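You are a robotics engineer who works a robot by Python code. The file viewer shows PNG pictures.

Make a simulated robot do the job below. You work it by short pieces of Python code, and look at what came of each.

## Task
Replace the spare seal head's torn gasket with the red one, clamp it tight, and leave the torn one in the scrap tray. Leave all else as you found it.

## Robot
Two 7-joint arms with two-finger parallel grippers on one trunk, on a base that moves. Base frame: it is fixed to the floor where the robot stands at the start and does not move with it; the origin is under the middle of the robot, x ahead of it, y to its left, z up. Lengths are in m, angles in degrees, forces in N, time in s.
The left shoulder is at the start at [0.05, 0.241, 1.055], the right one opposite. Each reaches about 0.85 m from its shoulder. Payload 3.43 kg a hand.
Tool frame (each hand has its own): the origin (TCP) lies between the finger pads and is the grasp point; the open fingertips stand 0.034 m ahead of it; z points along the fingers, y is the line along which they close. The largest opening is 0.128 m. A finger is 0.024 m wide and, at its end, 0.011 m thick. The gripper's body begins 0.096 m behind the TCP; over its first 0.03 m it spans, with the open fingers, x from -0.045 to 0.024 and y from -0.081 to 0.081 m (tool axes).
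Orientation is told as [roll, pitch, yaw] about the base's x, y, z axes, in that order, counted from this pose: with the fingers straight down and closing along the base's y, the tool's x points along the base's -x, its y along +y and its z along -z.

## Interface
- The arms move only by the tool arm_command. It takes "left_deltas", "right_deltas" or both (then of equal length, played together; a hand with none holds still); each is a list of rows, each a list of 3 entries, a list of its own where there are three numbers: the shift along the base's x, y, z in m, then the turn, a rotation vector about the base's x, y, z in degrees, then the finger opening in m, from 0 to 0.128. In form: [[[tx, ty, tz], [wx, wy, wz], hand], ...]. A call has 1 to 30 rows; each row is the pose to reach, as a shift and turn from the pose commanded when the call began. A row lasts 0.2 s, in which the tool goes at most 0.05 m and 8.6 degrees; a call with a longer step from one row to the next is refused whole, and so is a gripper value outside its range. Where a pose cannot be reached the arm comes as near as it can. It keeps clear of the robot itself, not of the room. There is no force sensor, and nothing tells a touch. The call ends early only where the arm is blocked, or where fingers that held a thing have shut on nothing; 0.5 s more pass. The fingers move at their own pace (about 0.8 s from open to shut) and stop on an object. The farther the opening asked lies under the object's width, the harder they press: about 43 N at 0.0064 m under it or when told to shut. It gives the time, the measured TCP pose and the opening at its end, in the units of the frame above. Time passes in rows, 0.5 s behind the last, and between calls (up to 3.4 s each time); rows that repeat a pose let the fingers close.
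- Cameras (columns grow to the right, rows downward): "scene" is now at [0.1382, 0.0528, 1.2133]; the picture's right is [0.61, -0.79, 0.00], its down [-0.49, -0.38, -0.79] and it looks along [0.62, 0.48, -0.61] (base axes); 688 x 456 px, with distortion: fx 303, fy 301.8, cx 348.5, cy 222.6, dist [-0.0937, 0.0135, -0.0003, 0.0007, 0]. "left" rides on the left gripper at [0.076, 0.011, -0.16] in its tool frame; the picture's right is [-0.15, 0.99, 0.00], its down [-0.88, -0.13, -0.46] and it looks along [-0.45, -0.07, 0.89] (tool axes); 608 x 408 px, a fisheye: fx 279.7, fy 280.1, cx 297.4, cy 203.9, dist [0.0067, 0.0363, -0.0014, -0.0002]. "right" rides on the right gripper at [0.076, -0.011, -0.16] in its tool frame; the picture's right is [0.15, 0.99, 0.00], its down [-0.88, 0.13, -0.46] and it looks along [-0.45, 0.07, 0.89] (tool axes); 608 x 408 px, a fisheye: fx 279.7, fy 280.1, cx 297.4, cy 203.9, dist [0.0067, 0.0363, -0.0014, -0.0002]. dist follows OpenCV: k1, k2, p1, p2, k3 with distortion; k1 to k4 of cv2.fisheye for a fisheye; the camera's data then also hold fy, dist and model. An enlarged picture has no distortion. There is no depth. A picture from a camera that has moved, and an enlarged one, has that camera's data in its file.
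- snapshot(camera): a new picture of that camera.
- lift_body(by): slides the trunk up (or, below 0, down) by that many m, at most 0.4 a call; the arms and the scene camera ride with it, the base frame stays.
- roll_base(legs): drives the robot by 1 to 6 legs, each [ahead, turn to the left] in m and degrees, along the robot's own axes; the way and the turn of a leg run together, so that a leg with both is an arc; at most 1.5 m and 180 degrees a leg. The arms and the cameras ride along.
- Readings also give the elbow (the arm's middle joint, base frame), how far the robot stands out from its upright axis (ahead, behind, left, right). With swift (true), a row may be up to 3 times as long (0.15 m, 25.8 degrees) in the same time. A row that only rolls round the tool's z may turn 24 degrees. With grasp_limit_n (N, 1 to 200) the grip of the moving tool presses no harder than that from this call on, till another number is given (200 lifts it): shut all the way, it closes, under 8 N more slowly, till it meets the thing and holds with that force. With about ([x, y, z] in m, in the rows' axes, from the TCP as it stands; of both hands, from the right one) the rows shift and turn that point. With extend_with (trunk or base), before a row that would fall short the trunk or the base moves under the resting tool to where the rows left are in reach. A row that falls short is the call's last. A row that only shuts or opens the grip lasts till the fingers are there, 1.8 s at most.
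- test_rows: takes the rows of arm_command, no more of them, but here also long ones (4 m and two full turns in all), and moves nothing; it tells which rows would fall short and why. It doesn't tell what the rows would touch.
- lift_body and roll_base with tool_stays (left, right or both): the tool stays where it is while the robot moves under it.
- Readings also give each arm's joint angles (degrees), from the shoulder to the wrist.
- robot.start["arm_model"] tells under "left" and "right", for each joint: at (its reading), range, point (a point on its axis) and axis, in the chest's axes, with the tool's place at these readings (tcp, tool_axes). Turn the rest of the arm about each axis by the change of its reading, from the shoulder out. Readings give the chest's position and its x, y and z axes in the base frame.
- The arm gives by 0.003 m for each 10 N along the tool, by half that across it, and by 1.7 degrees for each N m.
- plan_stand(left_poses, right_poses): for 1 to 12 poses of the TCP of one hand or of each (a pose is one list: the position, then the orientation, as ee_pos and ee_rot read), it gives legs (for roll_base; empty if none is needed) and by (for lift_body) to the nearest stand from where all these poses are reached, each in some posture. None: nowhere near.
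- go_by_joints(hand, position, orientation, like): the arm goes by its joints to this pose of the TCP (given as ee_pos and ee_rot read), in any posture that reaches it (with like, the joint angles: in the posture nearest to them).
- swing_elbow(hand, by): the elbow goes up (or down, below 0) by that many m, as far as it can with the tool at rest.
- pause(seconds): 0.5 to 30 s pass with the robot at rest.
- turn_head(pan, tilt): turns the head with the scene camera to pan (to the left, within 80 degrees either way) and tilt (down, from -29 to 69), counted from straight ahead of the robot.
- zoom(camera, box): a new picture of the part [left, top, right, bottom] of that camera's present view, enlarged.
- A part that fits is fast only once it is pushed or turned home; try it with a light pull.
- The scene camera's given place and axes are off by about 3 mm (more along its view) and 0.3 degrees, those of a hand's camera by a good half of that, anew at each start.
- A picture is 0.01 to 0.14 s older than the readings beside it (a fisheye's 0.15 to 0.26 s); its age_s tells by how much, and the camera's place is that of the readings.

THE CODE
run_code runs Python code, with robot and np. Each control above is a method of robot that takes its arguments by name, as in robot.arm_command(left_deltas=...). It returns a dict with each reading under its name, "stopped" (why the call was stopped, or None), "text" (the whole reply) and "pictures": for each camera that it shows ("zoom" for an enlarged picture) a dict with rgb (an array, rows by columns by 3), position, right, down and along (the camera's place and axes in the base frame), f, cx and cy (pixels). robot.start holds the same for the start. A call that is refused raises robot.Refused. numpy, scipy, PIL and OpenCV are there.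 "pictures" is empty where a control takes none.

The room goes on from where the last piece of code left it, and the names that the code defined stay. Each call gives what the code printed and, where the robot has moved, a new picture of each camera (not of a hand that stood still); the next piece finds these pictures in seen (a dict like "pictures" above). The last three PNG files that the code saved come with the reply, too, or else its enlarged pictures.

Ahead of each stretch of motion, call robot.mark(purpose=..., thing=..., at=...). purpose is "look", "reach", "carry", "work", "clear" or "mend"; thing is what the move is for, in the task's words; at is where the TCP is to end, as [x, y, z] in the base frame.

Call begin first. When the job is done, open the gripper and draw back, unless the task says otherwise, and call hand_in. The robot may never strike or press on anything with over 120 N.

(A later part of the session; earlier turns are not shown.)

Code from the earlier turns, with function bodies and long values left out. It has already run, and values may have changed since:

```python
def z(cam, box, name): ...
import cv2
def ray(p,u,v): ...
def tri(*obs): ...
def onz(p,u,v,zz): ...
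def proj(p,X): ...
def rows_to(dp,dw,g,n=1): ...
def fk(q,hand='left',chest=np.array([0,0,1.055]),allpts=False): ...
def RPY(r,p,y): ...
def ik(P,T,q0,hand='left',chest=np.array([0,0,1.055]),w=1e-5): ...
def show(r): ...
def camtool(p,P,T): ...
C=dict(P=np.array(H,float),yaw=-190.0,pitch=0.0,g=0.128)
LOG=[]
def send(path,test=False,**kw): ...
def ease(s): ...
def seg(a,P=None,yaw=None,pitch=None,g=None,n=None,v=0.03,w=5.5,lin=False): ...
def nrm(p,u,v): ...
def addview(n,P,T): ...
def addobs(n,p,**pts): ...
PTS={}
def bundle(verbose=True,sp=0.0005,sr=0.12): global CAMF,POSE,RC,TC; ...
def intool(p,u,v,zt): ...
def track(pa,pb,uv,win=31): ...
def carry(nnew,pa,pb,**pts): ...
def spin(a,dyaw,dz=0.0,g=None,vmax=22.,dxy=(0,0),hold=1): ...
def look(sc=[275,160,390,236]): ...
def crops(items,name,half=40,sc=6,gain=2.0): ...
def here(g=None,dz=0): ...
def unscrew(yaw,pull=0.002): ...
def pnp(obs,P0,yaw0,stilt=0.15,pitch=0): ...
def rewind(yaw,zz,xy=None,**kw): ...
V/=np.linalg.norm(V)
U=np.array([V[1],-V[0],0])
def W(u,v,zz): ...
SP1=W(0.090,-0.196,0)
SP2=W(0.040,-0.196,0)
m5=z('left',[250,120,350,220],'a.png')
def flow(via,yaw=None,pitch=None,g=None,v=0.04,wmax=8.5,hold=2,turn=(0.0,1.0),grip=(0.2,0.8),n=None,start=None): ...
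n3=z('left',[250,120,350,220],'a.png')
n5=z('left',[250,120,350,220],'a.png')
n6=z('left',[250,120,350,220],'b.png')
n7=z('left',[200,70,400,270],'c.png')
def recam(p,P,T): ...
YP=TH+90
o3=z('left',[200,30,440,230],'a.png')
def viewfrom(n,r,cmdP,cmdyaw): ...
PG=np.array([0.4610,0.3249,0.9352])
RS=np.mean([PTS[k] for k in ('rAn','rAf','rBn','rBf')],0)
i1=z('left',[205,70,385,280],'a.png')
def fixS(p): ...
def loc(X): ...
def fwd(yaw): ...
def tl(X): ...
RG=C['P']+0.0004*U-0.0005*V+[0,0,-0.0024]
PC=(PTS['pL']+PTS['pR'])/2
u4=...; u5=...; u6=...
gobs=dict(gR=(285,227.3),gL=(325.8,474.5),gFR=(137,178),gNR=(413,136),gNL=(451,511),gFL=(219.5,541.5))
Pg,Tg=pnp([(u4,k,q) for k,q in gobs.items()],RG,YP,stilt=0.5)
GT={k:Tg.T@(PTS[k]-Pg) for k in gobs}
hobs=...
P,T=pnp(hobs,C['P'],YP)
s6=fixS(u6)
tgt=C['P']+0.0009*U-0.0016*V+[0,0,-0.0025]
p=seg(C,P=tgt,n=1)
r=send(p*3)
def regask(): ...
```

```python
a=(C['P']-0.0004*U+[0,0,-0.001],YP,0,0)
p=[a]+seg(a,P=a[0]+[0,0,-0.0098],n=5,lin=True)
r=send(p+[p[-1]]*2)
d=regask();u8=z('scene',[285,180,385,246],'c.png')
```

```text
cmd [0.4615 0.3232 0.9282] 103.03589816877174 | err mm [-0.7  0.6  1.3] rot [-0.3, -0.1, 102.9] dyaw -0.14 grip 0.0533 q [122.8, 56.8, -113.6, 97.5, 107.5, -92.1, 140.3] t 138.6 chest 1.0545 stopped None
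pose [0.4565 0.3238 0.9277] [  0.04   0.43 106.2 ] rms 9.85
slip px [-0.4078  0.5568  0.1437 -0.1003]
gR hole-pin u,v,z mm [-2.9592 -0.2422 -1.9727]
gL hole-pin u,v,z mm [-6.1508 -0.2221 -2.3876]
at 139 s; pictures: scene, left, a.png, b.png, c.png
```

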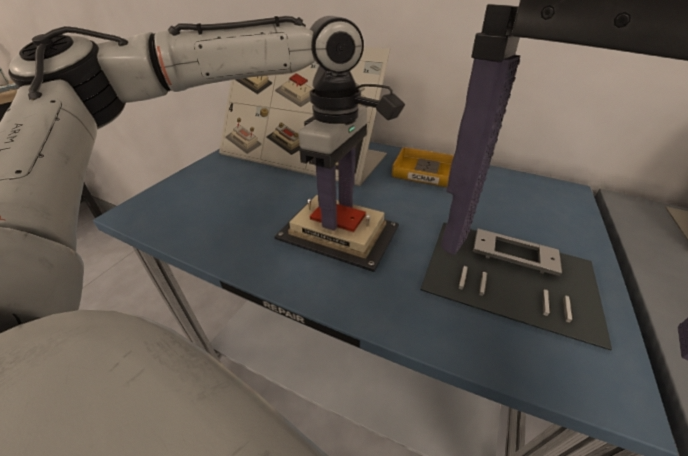

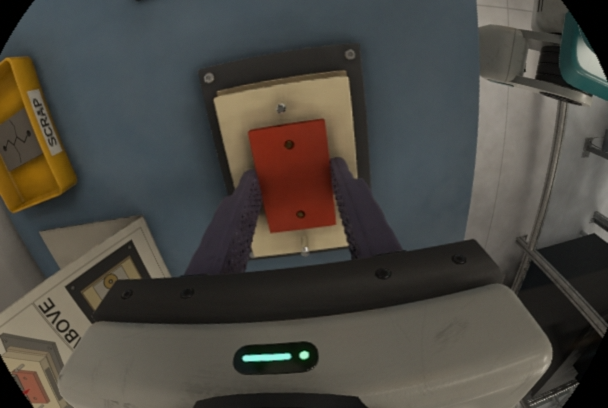

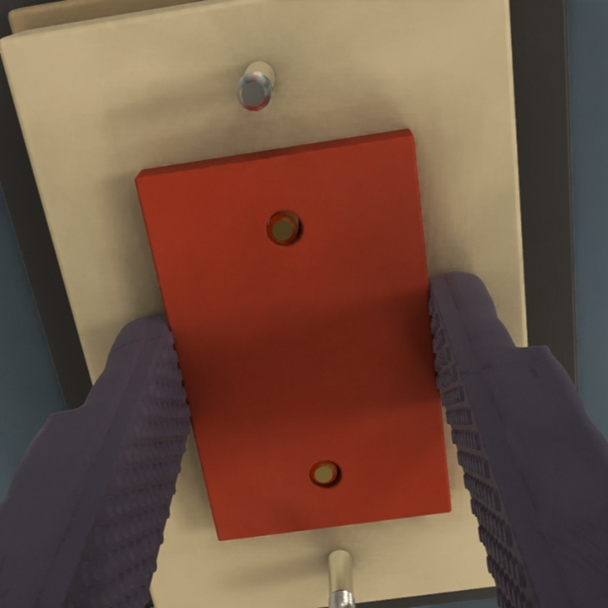

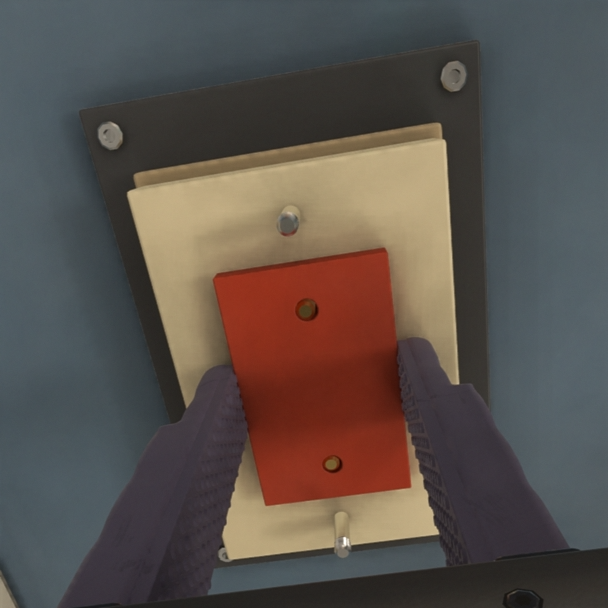

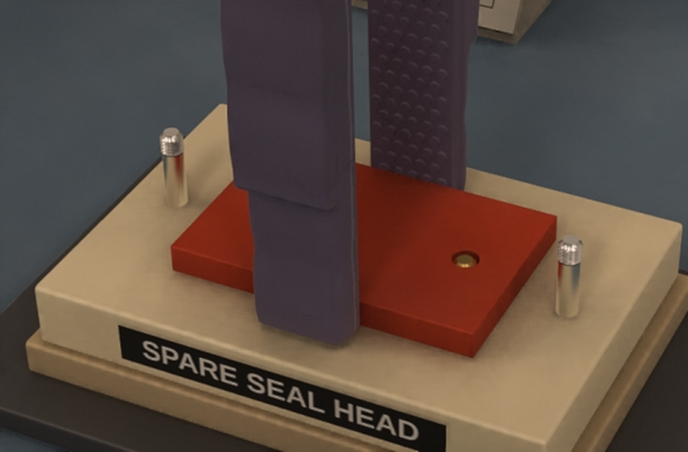

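```python
robot.mark(purpose='clear',thing='red gasket on the seal head',at=[float(x) for x in C['P']+[0,0,0.0012]])
r=send([here(0.070,dz=0.0012),here(0.070,dz=0.0012)])
PP=np.r_[RS[:2],0.9028]
robot.mark(purpose='reach',thing='clamp plate',at=[float(x) for x in PP])
path=flow([np.r_[C['P'][:2],0.995],np.r_[RS[:2],0.965],PP],hold=2)
r=send(path)
i5=z('left',[205,70,385,280],'a.png')
i6=z('scene',[285,180,385,246],'b.png')
pobs=dict(cFR=(141.5,95),cNR=(384.5,55),cNL=(429,526),cFL=(249,548))
n=track(i1,i5,list(pobs.values()),21);print(n-np.array(list(pobs.values())))
print(np.mean([intool(i5,*q,0.0245) for q in n],0),np.mean([intool(i1,*q,0.0245) for q in pobs.values()],0))
```

```text
cmd [0.4615 0.3232 0.9294] 103.03589816877174 | err mm [-0.  -0.4  0.4] rot [0.0, -0.1, 103.0] dyaw -0.04 grip 0.0698 q [122.6, 56.5, -113.6, 97.2, 107.7, -92.2, 140.2] t 139.4 chest 1.0546 stopped None
cmd [0.5909 0.0477 0.9028] 103.03589816877174 | err mm [-1.1  0.9 -0.2] rot [0.0, -0.1, 103.0] dyaw -0.04 grip 0.0698 q [106.4, 0.8, -109.8, 44.1, 115.2, -88.9, 143.1] t 143.1 chest 1.0554 stopped None
[[-3.9555 -2.5885]
 [-2.9721 -2.4177]
 [-2.7307 -0.2499]
 [-3.3006 -0.1345]]
[ 0.0004 -0.0007  0.0245] [-0.0001  0.0001  0.0245]
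at 143 s; pictures: scene, left, a.png, b.png
```

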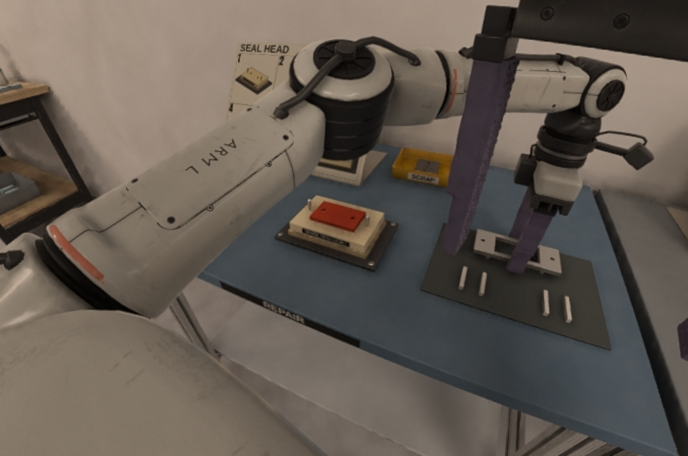

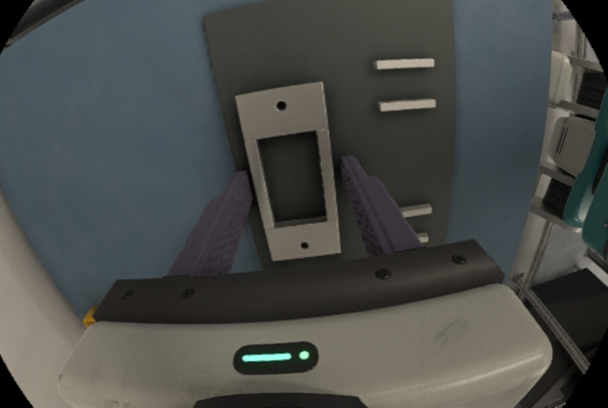

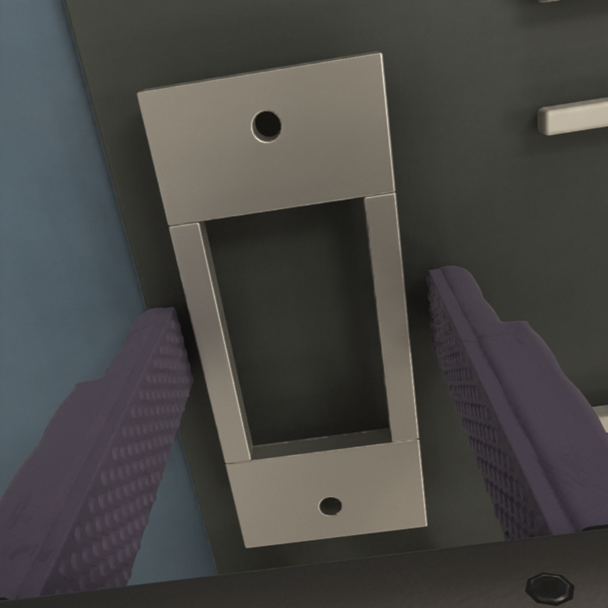

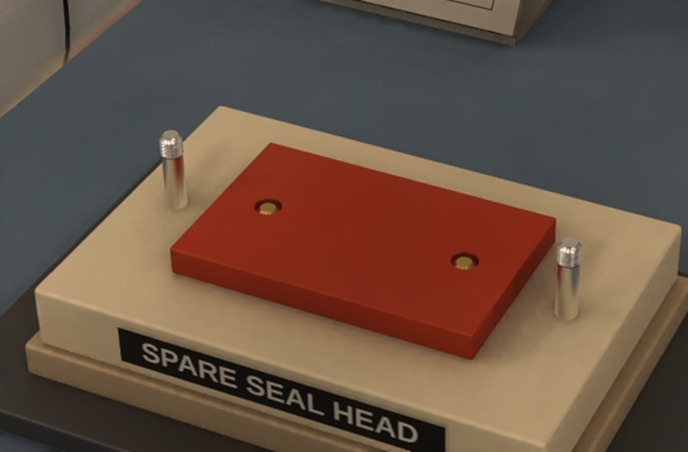

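```python
p=seg(C,P=C['P']+0.0006*U,g=0.064,n=1)
r=send(p+[p[-1][:3]+(0.0,)],grasp_limit_n=25)
SC=(PTS['tL']+PTS['tR'])/2
if abs(r['left_grip_width']-0.057)<0.003:
    robot.mark(purpose='carry',thing='clamp plate, onto the studs',at=[float(SC[0]),float(SC[1]),0.935])
    path=flow([np.r_[C['P'][:2],0.97],np.r_[SC[:2],0.995],np.r_[SC[:2],0.953]],hold=3,v=0.036)
    r=send(path)
    e1=z('left',[205,70,385,280],'a.png')
    e2=z('left',[190,35,390,275],'b.png')
    e3=z('left',[235,70,335,170],'c.png')
```

```text
cmd [0.5915 0.0479 0.9028] 103.03589816877174 | err mm [-1.5  0.8  0. ] rot [0.0, -0.1, 103.0] dyaw -0.04 grip 0.0575 q [106.4, 0.8, -109.8, 44.1, 115.2, -88.9, 143.1] t 144.3 chest 1.0554 stopped None
cmd [0.4607 0.3245 0.953 ] 103.03589816877174 | err mm [-0.5  3.2 -0.2] rot [0.0, -0.1, 103.0] dyaw -0.04 grip 0.0575 q [124.4, 56.2, -112.6, 95.3, 109.0, -95.1, 139.2] t 148.4 chest 1.0554 stopped None
at 148 s; pictures: scene, left, a.png, b.png, c.png
```

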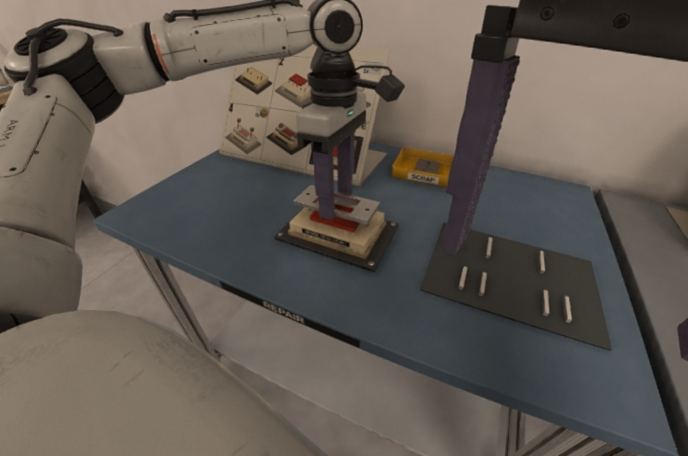

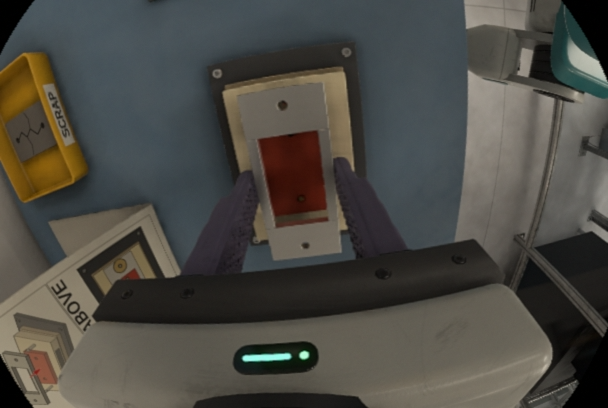

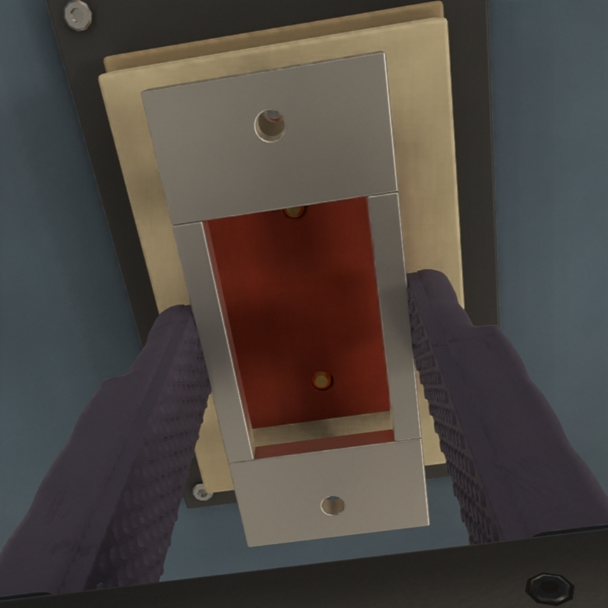

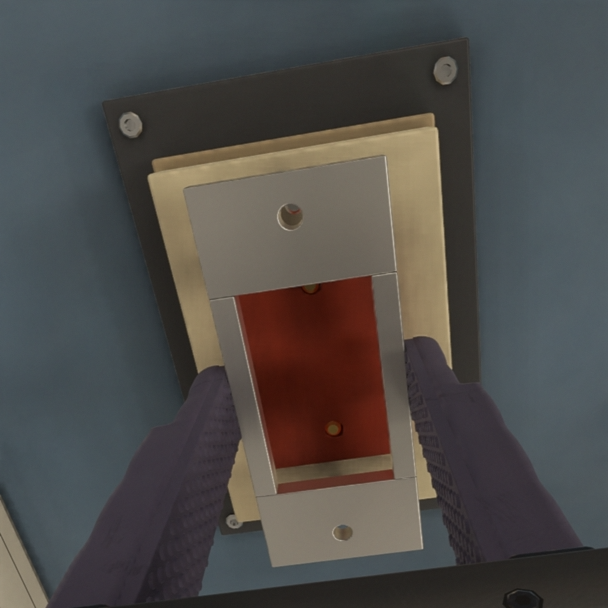

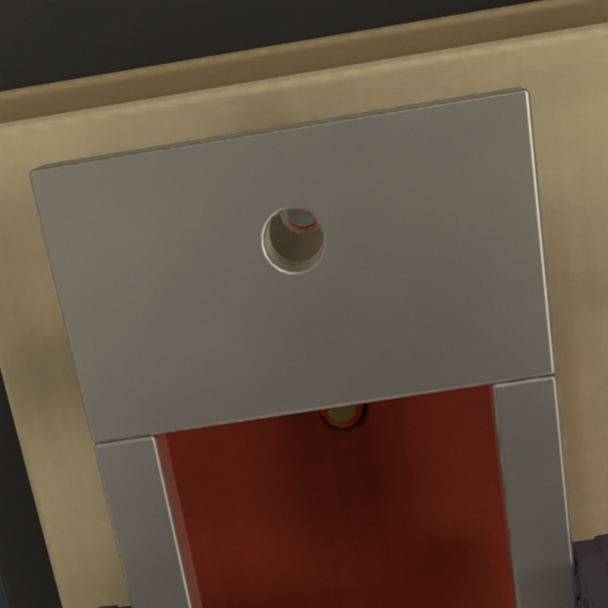

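```python
pc={k:PTS[k].copy() for k in pobs};cen=np.mean(list(pc.values()),0)
ax=(pc['cFL']+pc['cNL']-pc['cFR']-pc['cNR']);ax/=np.linalg.norm(ax);half=np.linalg.norm(PTS['nL']-PTS['nR'])/2
PTS['hL']=cen+half*ax;PTS['hR']=cen-half*ax
n=track(i1,e1,list(pobs.values()),15);print(n)
ob=[(e1,k,q) for k,q in zip(pobs,[(141.5,91.5),(385,52.5),(429,525),(248.5,546.5)])]+[(e1,'hR',(270,126)),(e1,'hL',(332.5,505.3)),(e3,'hR',(294,240.5)),(e3,'cFR',(30,171)),(e3,'cNR',(528,90))]
Pg,Tg=pnp(ob,PG,YP,stilt=0.5)
HT={k:Tg.T@(PTS[k]-Pg) for k in ('hL','hR')};print(HT)
eobs=[(e2,'sFR',(130.5,124)),(e2,'sNR',(446,69.5)),(e2,'pL',(334,428)),(e1,'pL',(321,380)),(e1,'sFL',(202,493)),(e1,'sFR',(78,15))]
P,T=pnp(eobs,C['P'],YP)
ST={'hL':(PTS['nL']+PTS['tL'])/2,'hR':(PTS['nR']+PTS['tR'])/2}
for k in HT: ST[k][2]=0.917;d=P+T@HT[k]-ST[k];print(k,np.array([d@U,d@V,d[2]])*1000)
print('stud through hole predicted',proj(recam(e3,P,T),ST['hR']))
```

```text
[[105.0524  57.8107]
 [441.1249   1.8402]
 [428.7709 525.4445]
 [248.0239 548.4203]]
pose [0.4605 0.3251 0.9348] [ -0.23  -0.4  103.11] rms 0.4
{'hL': array([-0.0552,  0.0001,  0.0242]), 'hR': array([0.0564, 0.0003, 0.0233])}
pose [0.4613 0.3278 0.9525] [  0.02   0.07 102.96] rms 0.51
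hL [ 1.2319  2.4474 11.2178]
hR [ 1.0111  2.2897 12.2287]
stud through hole predicted [303.8891 206.132 ]
at 148 s; pictures: none, as the robot has not moved
```

```python
r=send(seg(C,P=C['P']-0.001*U-0.0021*V+[0,0,-0.0015],n=1)*3)
def replate():
    a=z('left',[205,70,385,280],'a.png');b=z('left',[190,35,390,275],'a.png');c=z('left',[235,70,335,170],'b.png');ob=[]
    for pp,k,q in eobs:
        new=a if pp is e1 else b;ob.append((new,k,track(pp,new,[q],21)[0]))
    P,T=pnp(ob,C['P'],YP)
    for k in HT: d=P+T@HT[k]-ST[k];print(k,np.array([d@U,d@V,d[2]])*1000)
    print('stud predicted',proj(recam(c,P,T),ST['hR']),'if aligned',proj(recam(c,P,T),np.r_[(P+T@HT['hR'])[:2],0.917]))
replate();e4=z('scene',[285,175,385,241],'c.png')
```

```text
cmd [0.4602 0.3223 0.9515] 103.03589816877174 | err mm [ 1.6  1.6 -0.7] rot [0.0, -0.1, 103.0] dyaw -0.04 grip 0.0575 q [124.2, 55.8, -112.5, 95.6, 109.0, -94.8, 139.7] t 149.1 chest 1.0554 stopped None
pose [0.4617 0.324  0.9511] [  0.03   0.07 102.93] rms 0.56
hL [ 0.8092 -1.3345  9.8655]
hR [ 0.5449 -1.492  10.8791]
stud predicted [304.9513 240.3891] if aligned [298.4782 228.3712]
at 149 s; pictures: scene, left, a.png, b.png, c.png
```

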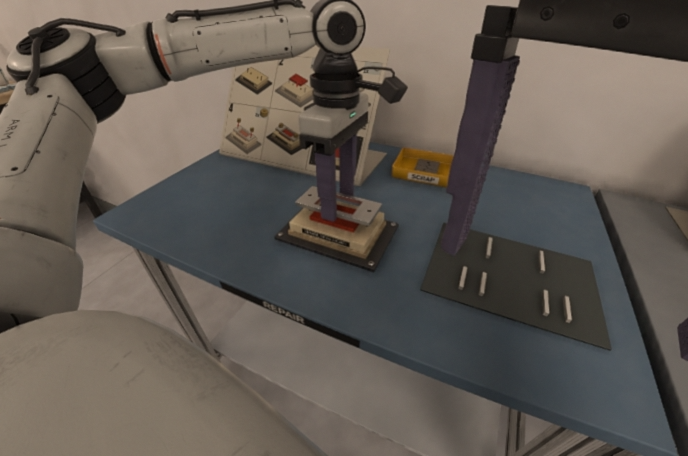

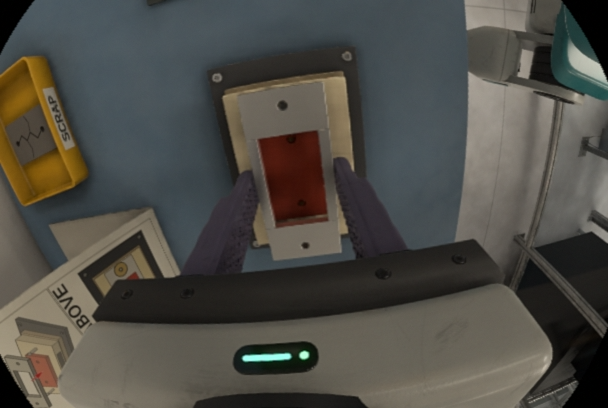

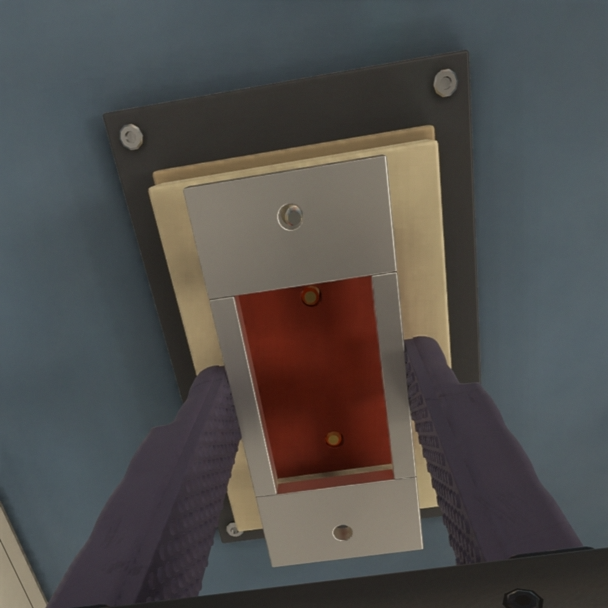

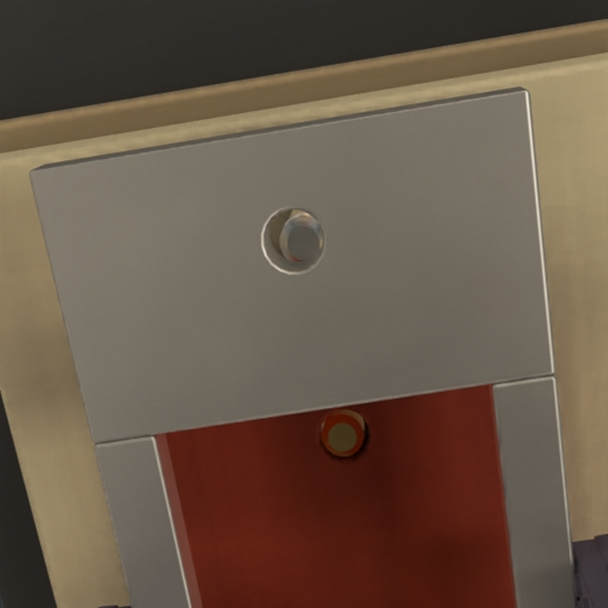

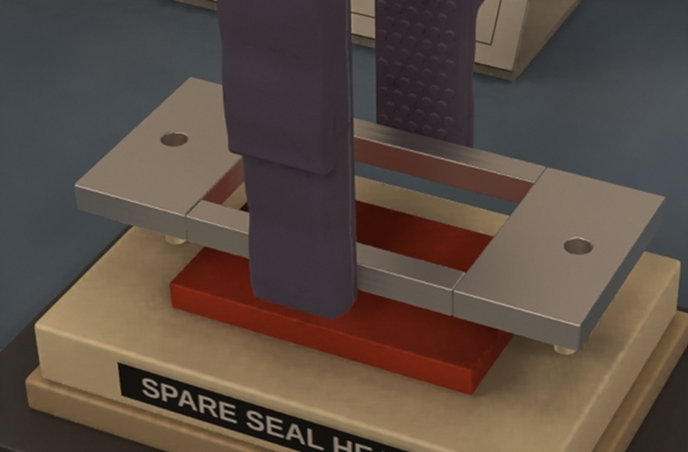

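```python
a=(np.array([0.4601,0.3244,0.951]),YP,0,0)
p=[a]+seg(a,P=a[0]+[0,0,-0.0045],n=3)
r=send(p+[p[-1]]*2)
replate();e4=z('scene',[285,175,385,241],'c.png')
```

```text
cmd [0.4601 0.3244 0.9465] 103.03589816877174 | err mm [ 0.8  0.9 -1.8] rot [0.0, -0.1, 103.0] dyaw -0.04 grip 0.0575 q [123.8, 56.2, -112.6, 96.2, 108.5, -94.3, 139.9] t 150.4 chest 1.0554 stopped None
pose [0.4662 0.327  0.9452] [  1.46   0.05 101.44] rms 8.27
hL [6.6983 0.5004 3.9236]
hR [3.5444 0.3898 4.9042]
stud predicted [323.821  225.5738] if aligned [295.197  234.6401]
at 150 s; pictures: scene, left, a.png, b.png, c.png
```

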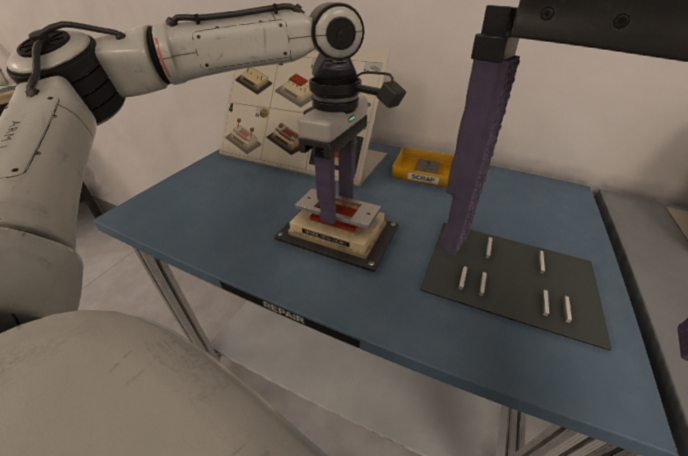

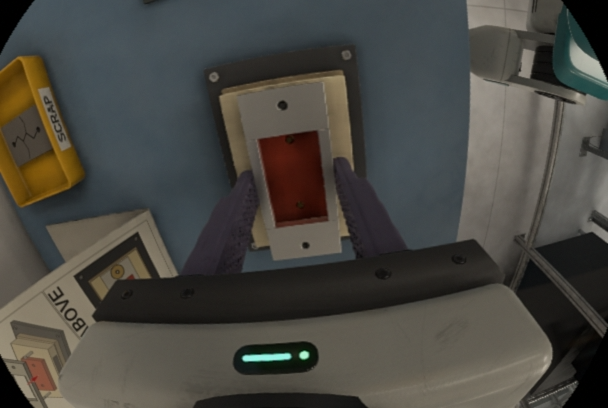

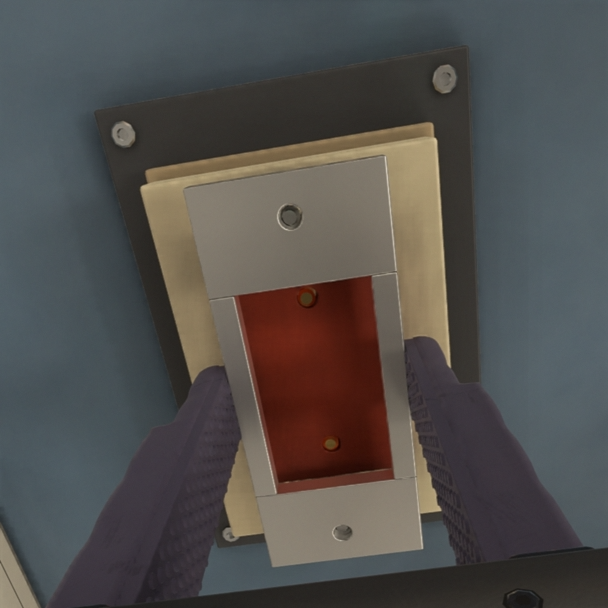

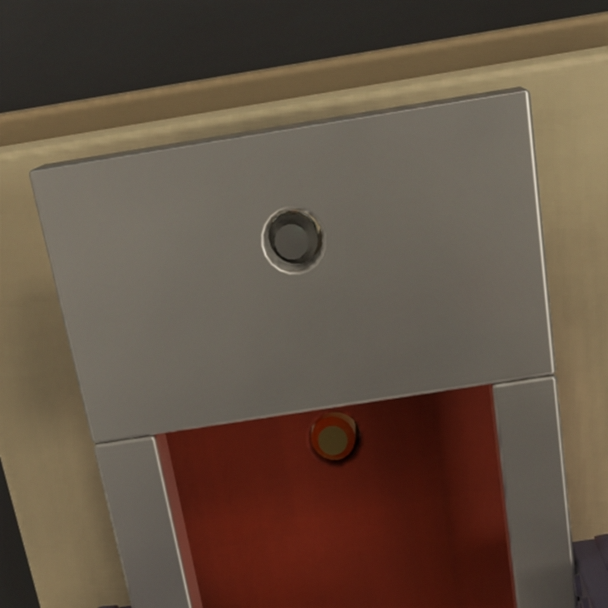

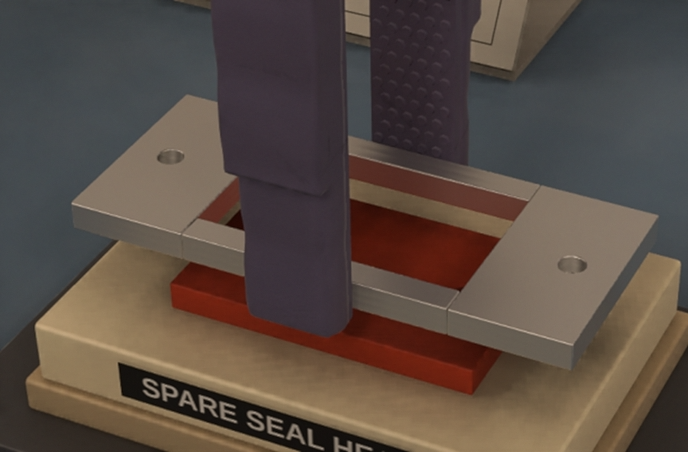

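```python
p=seg(C,P=[0.4606,0.3248,0.9338],n=5)
r=send(p+[p[-1]])
e5=z('left',[205,70,385,280],'a.png');e6=z('scene',[285,180,385,246],'c.png')
```

```text
cmd [0.4606 0.3248 0.9338] 103.03589816877174 | err mm [0.7 0.1 0.7] rot [0.0, -0.1, 103.0] dyaw -0.04 grip 0.0575 q [124.0, 56.1, -114.6, 96.6, 108.5, -92.3, 139.7] t 151.7 chest 1.0554 stopped None
at 152 s; pictures: scene, left, a.png, c.png
```

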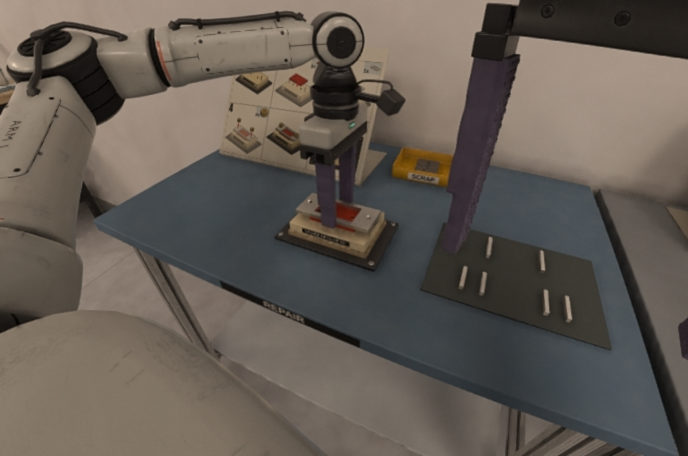

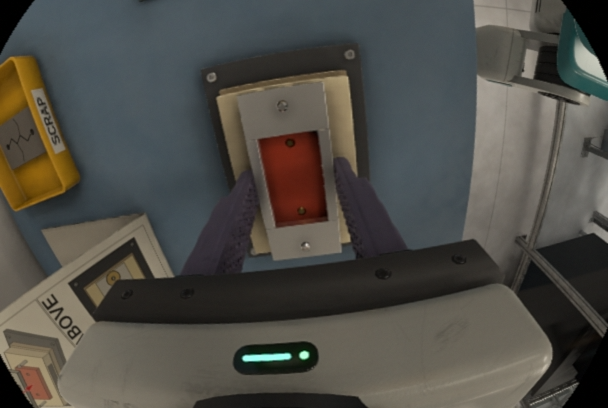

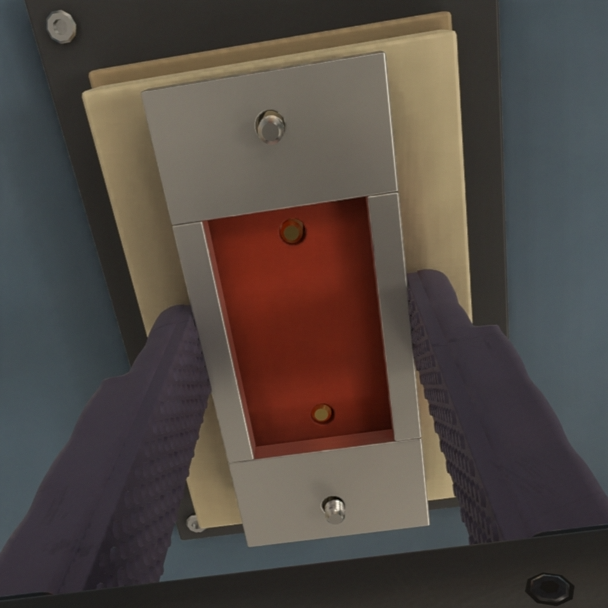

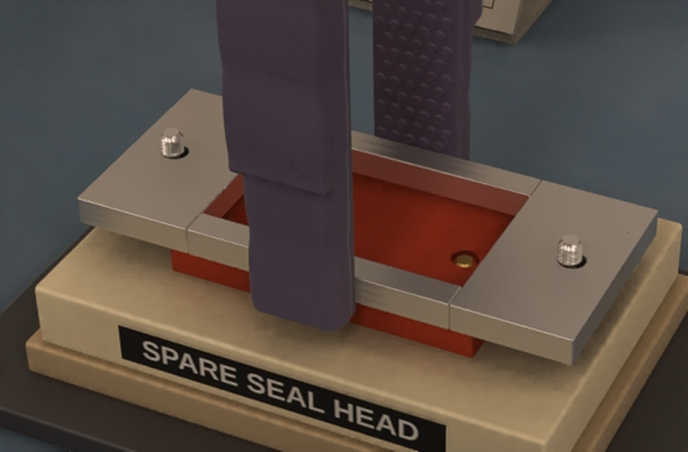

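```python
o3c=recam(o3,*POSE['L7']);N2=onz(o3c,234,456,0.878);N1=onz(o3c,96.5,482,0.878);print(N1,N2,SP1,SP2)
robot.mark(purpose='clear',thing='clamp plate on the seal head',at=[float(x) for x in C['P']+[0,0,0.0008]])
r=send([here(0.069,dz=0.0008)])
robot.mark(purpose='reach',thing='right clamp nut on the mat',at=[float(N2[0]),float(N2[1]),0.9015])
path=flow([np.r_[C['P'][:2],0.99],np.r_[N2[:2],0.96],np.r_[N2[:2],0.9015]],g=0.036,grip=(0.35,0.6),hold=2)
r=send(path)
f1=z('left',[250,120,350,220],'a.png');f2=z('scene',[285,180,385,246],'c.png')
def hole(p,guess=(274,392)):
    a=cv2.cvtColor(p['rgb'],cv2.COLOR_RGB2GRAY).astype(np.float32);a=cv2.GaussianBlur(a,(0,0),1.0)
    tpl=cv2.GaussianBlur(cv2.getRectSubPix(cv2.cvtColor(m5['rgb'],cv2.COLOR_RGB2GRAY).astype(np.float32),(81,81),(274.5,392)),(0,0),1.0)
    x0,y0=guess[0]-90,guess[1]-90
    m=cv2.matchTemplate(a[y0:y0+181,x0:x0+181],tpl,cv2.TM_CCOEFF_NORMED);_,mx,_,(i,j)=cv2.minMaxLoc(m)
    dx=(m[j,i-1]-m[j,i+1])/(2*(m[j,i-1]+m[j,i+1]-2*m[j,i]));dy=(m[j-1,i]-m[j+1,i])/(2*(m[j-1,i]+m[j+1,i]-2*m[j,i]))
    return np.array([x0+i+40+dx,y0+j+40+dy]),mx
q,mx=hole(f1);print(q,mx,intool(f1,*q,0.0235))
```

```text
[0.5912 0.1555 0.878 ] [0.5436 0.142  0.878 ] [0.5921 0.1546 0.    ] [0.5434 0.1434 0.    ]
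cmd [0.4606 0.3248 0.9346] 103.03589816877174 | err mm [ 1.5 -0.3  0.5] rot [0.0, -0.1, 103.0] dyaw -0.04 grip 0.0693 q [123.9, 56.1, -114.6, 96.7, 108.5, -92.2, 139.8] t 152.5 chest 1.0552 stopped None
cmd [0.5436 0.142  0.9015] 103.03589816877174 | err mm [ 0.  -0.5  0.8] rot [0.3, -0.2, 103.0] dyaw -0.04 grip 0.0359 q [112.5, 22.9, -111.8, 74.3, 113.5, -84.4, 149.3] t 155.4 chest 1.0556 stopped None
[266.1021 388.8234] 0.9966579675674438 [ 0.0009 -0.0008  0.0235]
at 155 s; pictures: scene, left, a.png, c.png
```

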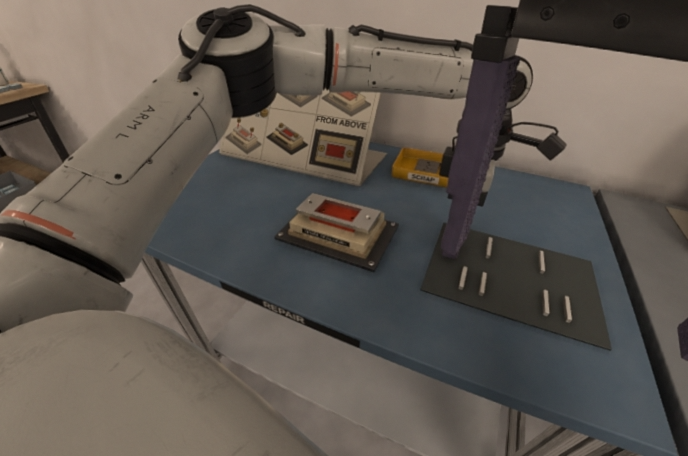

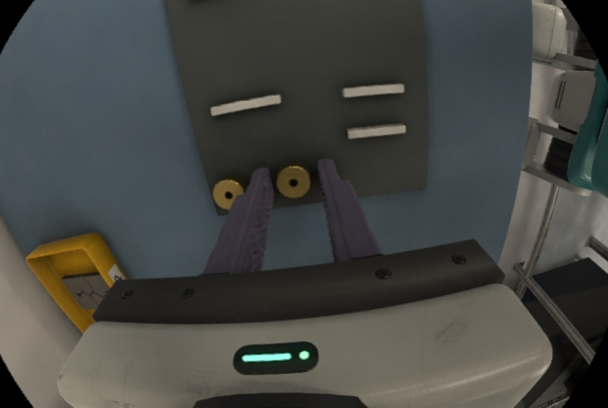

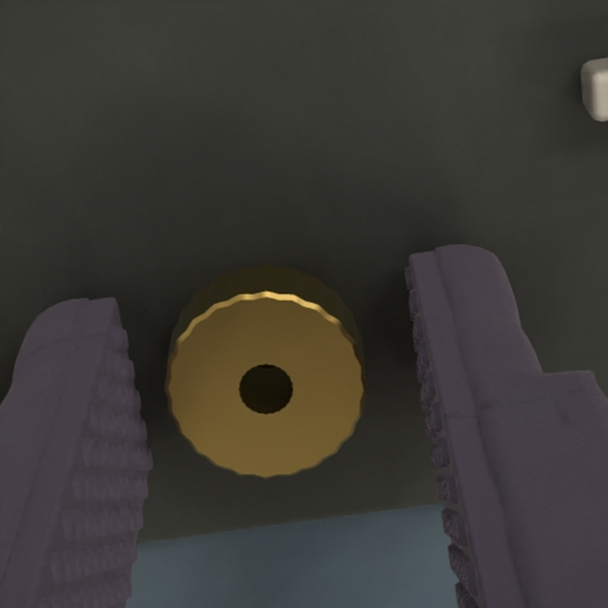

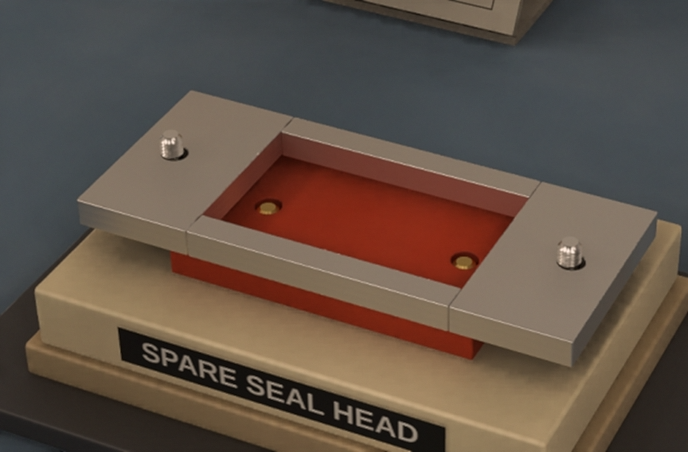

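```python
Tn=RPY(0,0,C['yaw'])
p=seg(C,P=C['P']+Tn@np.array([0.0005,-0.0008,0]),g=0.031,n=1)
r=send(p+[p[-1][:3]+(0.0,)],grasp_limit_n=25);rN=r
if abs(r['left_grip_width']-0.0237)<0.002:
    SR=ST['hR'][:2].copy();SL=ST['hL'][:2].copy()
    robot.mark(purpose='carry',thing='right clamp nut, onto its stud',at=[float(SR[0]),float(SR[1]),0.954])
    path=flow([np.r_[C['P'][:2],0.965],np.r_[SR,0.995],np.r_[SR,0.959]],yaw=122,hold=4,turn=(0.2,0.8),v=0.034)
    r=send(path)
    f3=z('left',[250,120,350,220],'a.png');f4=z('left',[200,70,400,270],'b.png');f5=z('scene',[300,175,400,241],'c.png')
    q,mx=hole(f3);print(q,mx,intool(f3,*q,0.0235))
```

```text
cmd [0.5445 0.1417 0.9015] 103.03589816877174 | err mm [-1.9 -0.1 -0.4] rot [0.3, -0.2, 103.0] dyaw -0.04 grip 0.0236 q [112.4, 22.7, -111.8, 74.1, 113.4, -84.3, 149.2] t 156.9 chest 1.0556 stopped None
cmd [0.4732 0.2703 0.959 ] 122.0 | err mm [0.9 1.9 0.5] rot [-0.1, -0.2, 121.9] dyaw -0.1 grip 0.0228 q [125.6, 47.1, -114.6, 93.6, 113.4, -91.6, 163.4] t 160.0 chest 1.0555 stopped None
[275.1938 399.0808] 0.6979818344116211 [-0.0006  0.0001  0.0235]
at 160 s; pictures: scene, left, a.png, b.png, c.png
```

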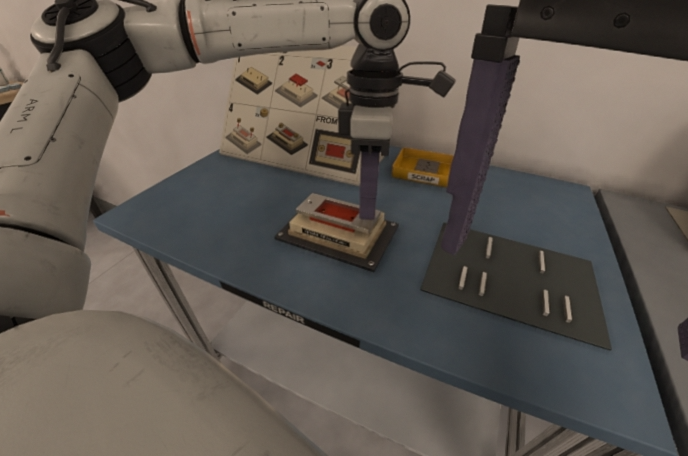

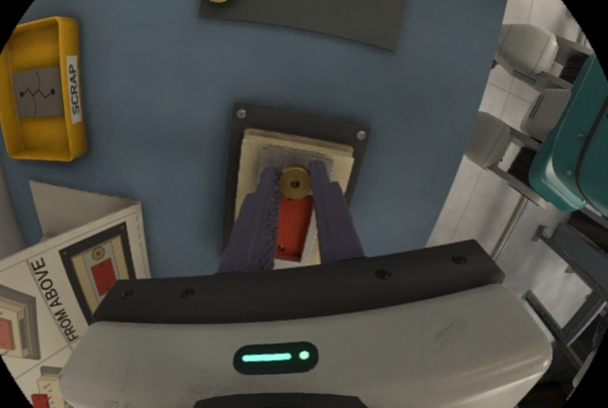

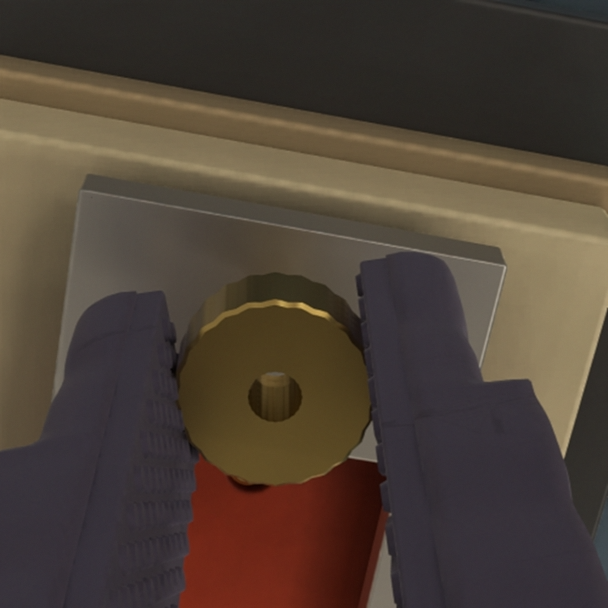

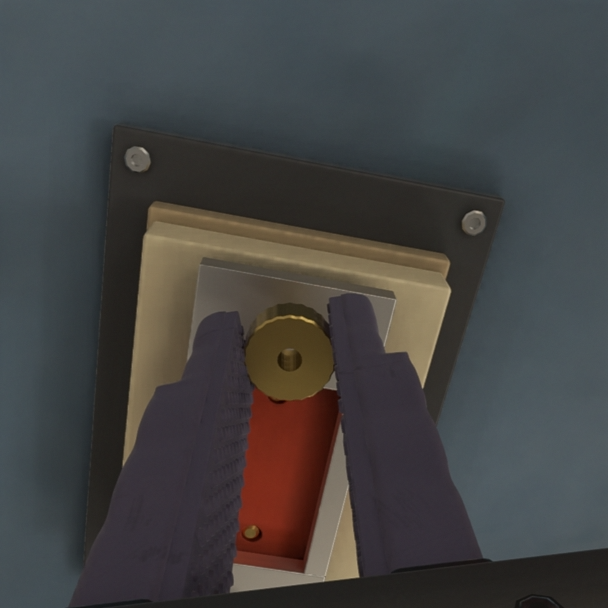

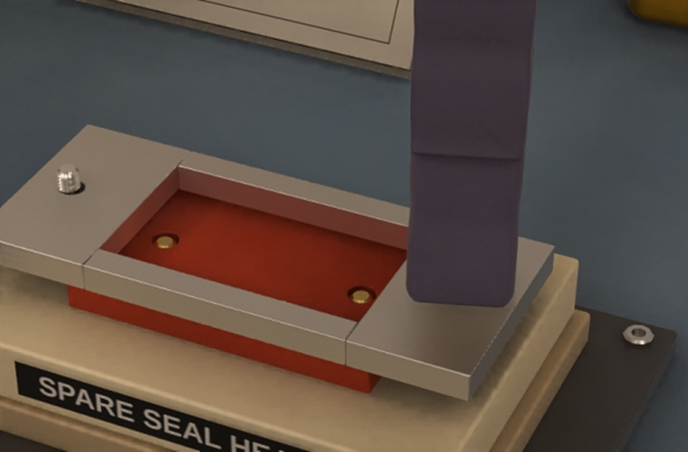

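```python
n=track(n7,f4,[(135,162),(472,226)],25);print(n)
P,T=pnp([(f4,'sFR',n[0]),(f4,'sNR',n[1]),(f4,'pL',(251.5,532))],C['P'],122,stilt=0.05)
NT=intool(f3,275,397,0.0232);print(NT,'nut-stud mm',((P+T@NT)[:2]-SR)*1000)
P9,T9=POSE['L9'];print('when it came off',P9,((P9+T9@intool(n6,273.5,385.5,0.0238))[:2]-SR)*1000)
print(SR,PTS['nR'],PTS['tR'])
# history of position errors in free air
for c,rr in LOG[-22:]: print(rr['clock'],c['P'],((np.array(rr['left_ee_pos'])-c['P'])*1000).round(1))
```

```text
[[137.2362 158.3697]
 [473.556  222.3094]]
pose [0.4734 0.2722 0.9591] [  0.    -0.   121.83] rms 0.43
[-0.0002  0.0001  0.0232] nut-stud mm [0.023  2.0138]
when it came off [0.4735 0.2709 0.9574] [ 0.694  -0.3565]
[0.4732 0.2703] [0.4731 0.2702 0.9261] [0.4733 0.2703 0.9168]
117.9 [0.4632 0.3136 0.9353] [ 0.4 -2.3  2.1]
119.8 [0.4629 0.3147 0.9298] [ 0.4 -0.9  0.5]
120.9 [0.4629 0.3147 0.9478] [-0.  -1.5  0.7]
124.6 [0.7641 0.2997 0.932 ] [-0.8 -0.5 -0.4]
126.1 [0.7679 0.3008 0.8975] [1.1 0.3 1.8]
126.9 [0.7679 0.3008 0.8975] [0.7 0.2 1.1]
131.2 [0.4899 0.0856 0.9093] [-0.7 -0.1 -0.9]
132.4 [0.4904 0.0852 0.9069] [-0.3  1.3 -1.3]
136.1 [0.4607 0.3247 0.9415] [-0.9  1.9 -0.3]
136.8 [0.4619 0.3233 0.939 ] [-0.5  1.4 -0.1]
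138.6 [0.4615 0.3232 0.9282] [-0.7  0.6  1.3]
139.4 [0.4615 0.3232 0.9294] [-0.  -0.4  0.4]
143.1 [0.5909 0.0477 0.9028] [-1.1  0.9 -0.2]
144.3 [0.5915 0.0479 0.9028] [-1.5  0.8  0. ]
148.4 [0.4607 0.3245 0.953 ] [-0.5  3.2 -0.2]
149.1 [0.4602 0.3223 0.9515] [ 1.6  1.6 -0.7]
150.4 [0.4601 0.3244 0.9465] [ 0.8  0.9 -1.8]
151.7 [0.4606 0.3248 0.9338] [0.7 0.1 0.7]
152.5 [0.4606 0.3248 0.9346] [ 1.5 -0.3  0.5]
155.4 [0.5436 0.142  0.9015] [ 0.  -0.5  0.8]
156.9 [0.5445 0.1417 0.9015] [-1.9 -0.1 -0.4]
160.0 [0.4732 0.2703 0.959 ] [0.9 1.9 0.5]
at 160 s; pictures: none, as the robot has not moved
```

```python
a=(np.r_[SR+[-0.0002,-0.0008],0.958],122,0,0)
p=[a,a]+seg(a,P=np.r_[a[0][:2],0.9533],n=4,lin=True)
r=send(p+[p[-1]]*2)
def renutR():
    a=z('left',[250,120,350,220],'a.png');b=z('left',[200,70,400,270],'b.png')
    n=track(f4,b,[(137.2,158.4),(473.6,222.3),(251.5,532)],17)
    P,T=pnp([(b,k,q) for k,q in zip(('sFR','sNR','pL'),n)],C['P'],122,stilt=0.05)
    q,mx=hole(a);NT=intool(a,*q,0.0232);print(q,mx,'nut-stud mm',((P+T@NT)[:2]-SR)*1000,'nut top',(P+T@NT)[2])
    return a
f6=renutR();crops([(f3,(275,397)),(f6,(275,397)),(n5,(273.5,385.5))],'c.png',sc=4)
```

```text
cmd [0.473  0.2695 0.9533] 122.0 | err mm [1.6 1.1 0.7] rot [-0.1, -0.1, 121.9] dyaw -0.1 grip 0.0234 q [125.1, 47.2, -114.6, 94.1, 113.0, -90.9, 163.8] t 161.7 chest 1.0555 stopped None
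pose [0.4734 0.2703 0.9541] [  0.    -0.   121.82] rms 0.55
[275.1413 396.3858] 0.9913843274116516 nut-stud mm [0.0536 0.0418] nut top 0.9309416362211768
at 162 s; pictures: scene, left, a.png, b.png, c.png
```

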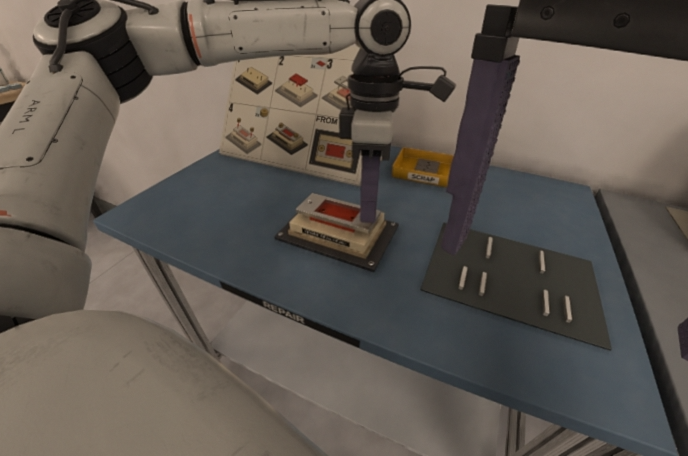

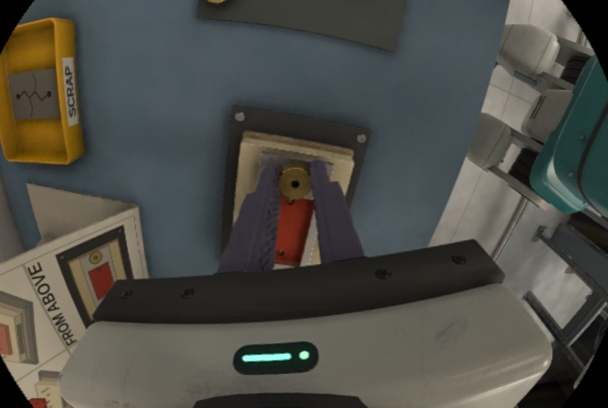

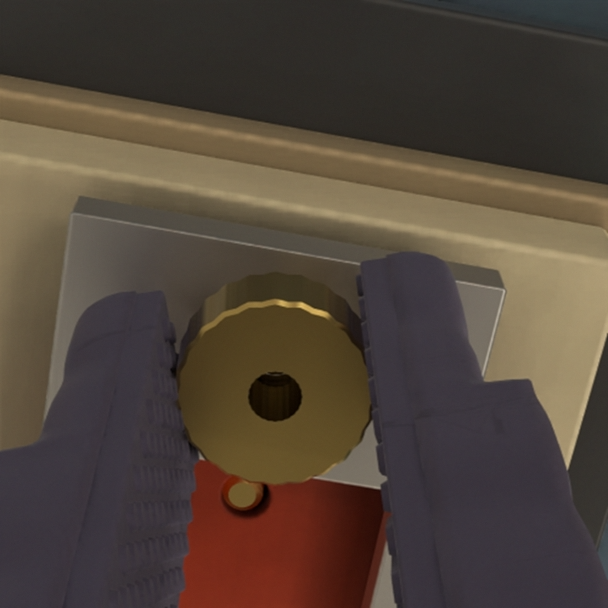

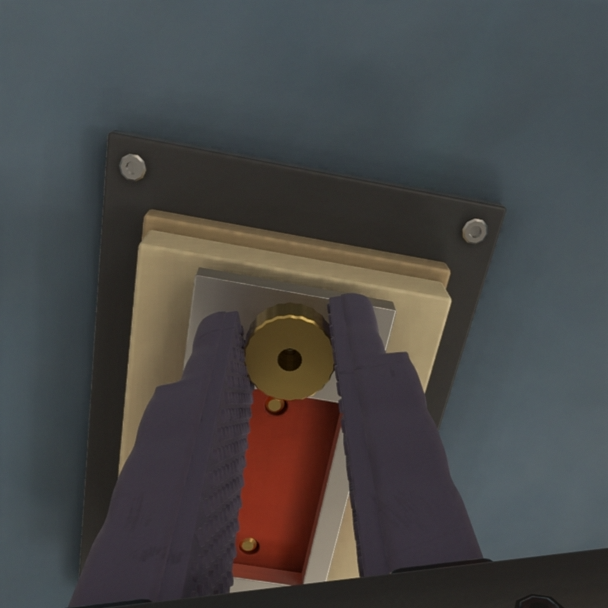

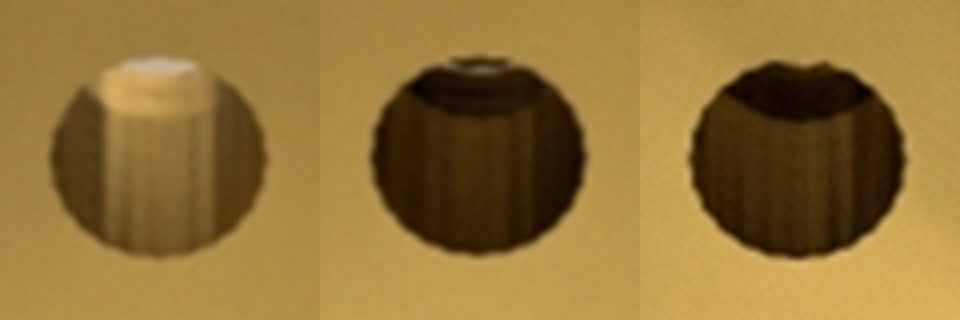

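```python
robot.mark(purpose='work',thing='screw on the right clamp nut',at=[float(SR[0]),float(SR[1]),0.950])
NR=np.array([0.4733,0.2705])
r=send(spin(C,-330,0.9517-C['P'][2],vmax=21,dxy=NR-C['P'][:2],hold=2))
b1=z('left',[250,120,350,220],'a.png');b2=z('left',[130,40,400,290],'b.png')
q,mx=hole(b1);print(q,mx)
crops([(f6,(275,397)),(b1,q),(n5,(273.5,385.5)),(n3,(274.7,394))],'c.png',sc=4)
```

```text
cmd [0.4733 0.2705 0.9517] -208.0 | err mm [ 0.5 -1.  -0.3] rot [0.0, 0.0, 151.8] dyaw -0.2 grip 0.0235 q [107.8, 49.9, -90.5, 94.1, 102.6, -102.1, -162.6] t 165.8 chest 1.0554 stopped None
[275.189  396.3987] 0.9848891496658325
at 166 s; pictures: scene, left, a.png, b.png, c.png
```

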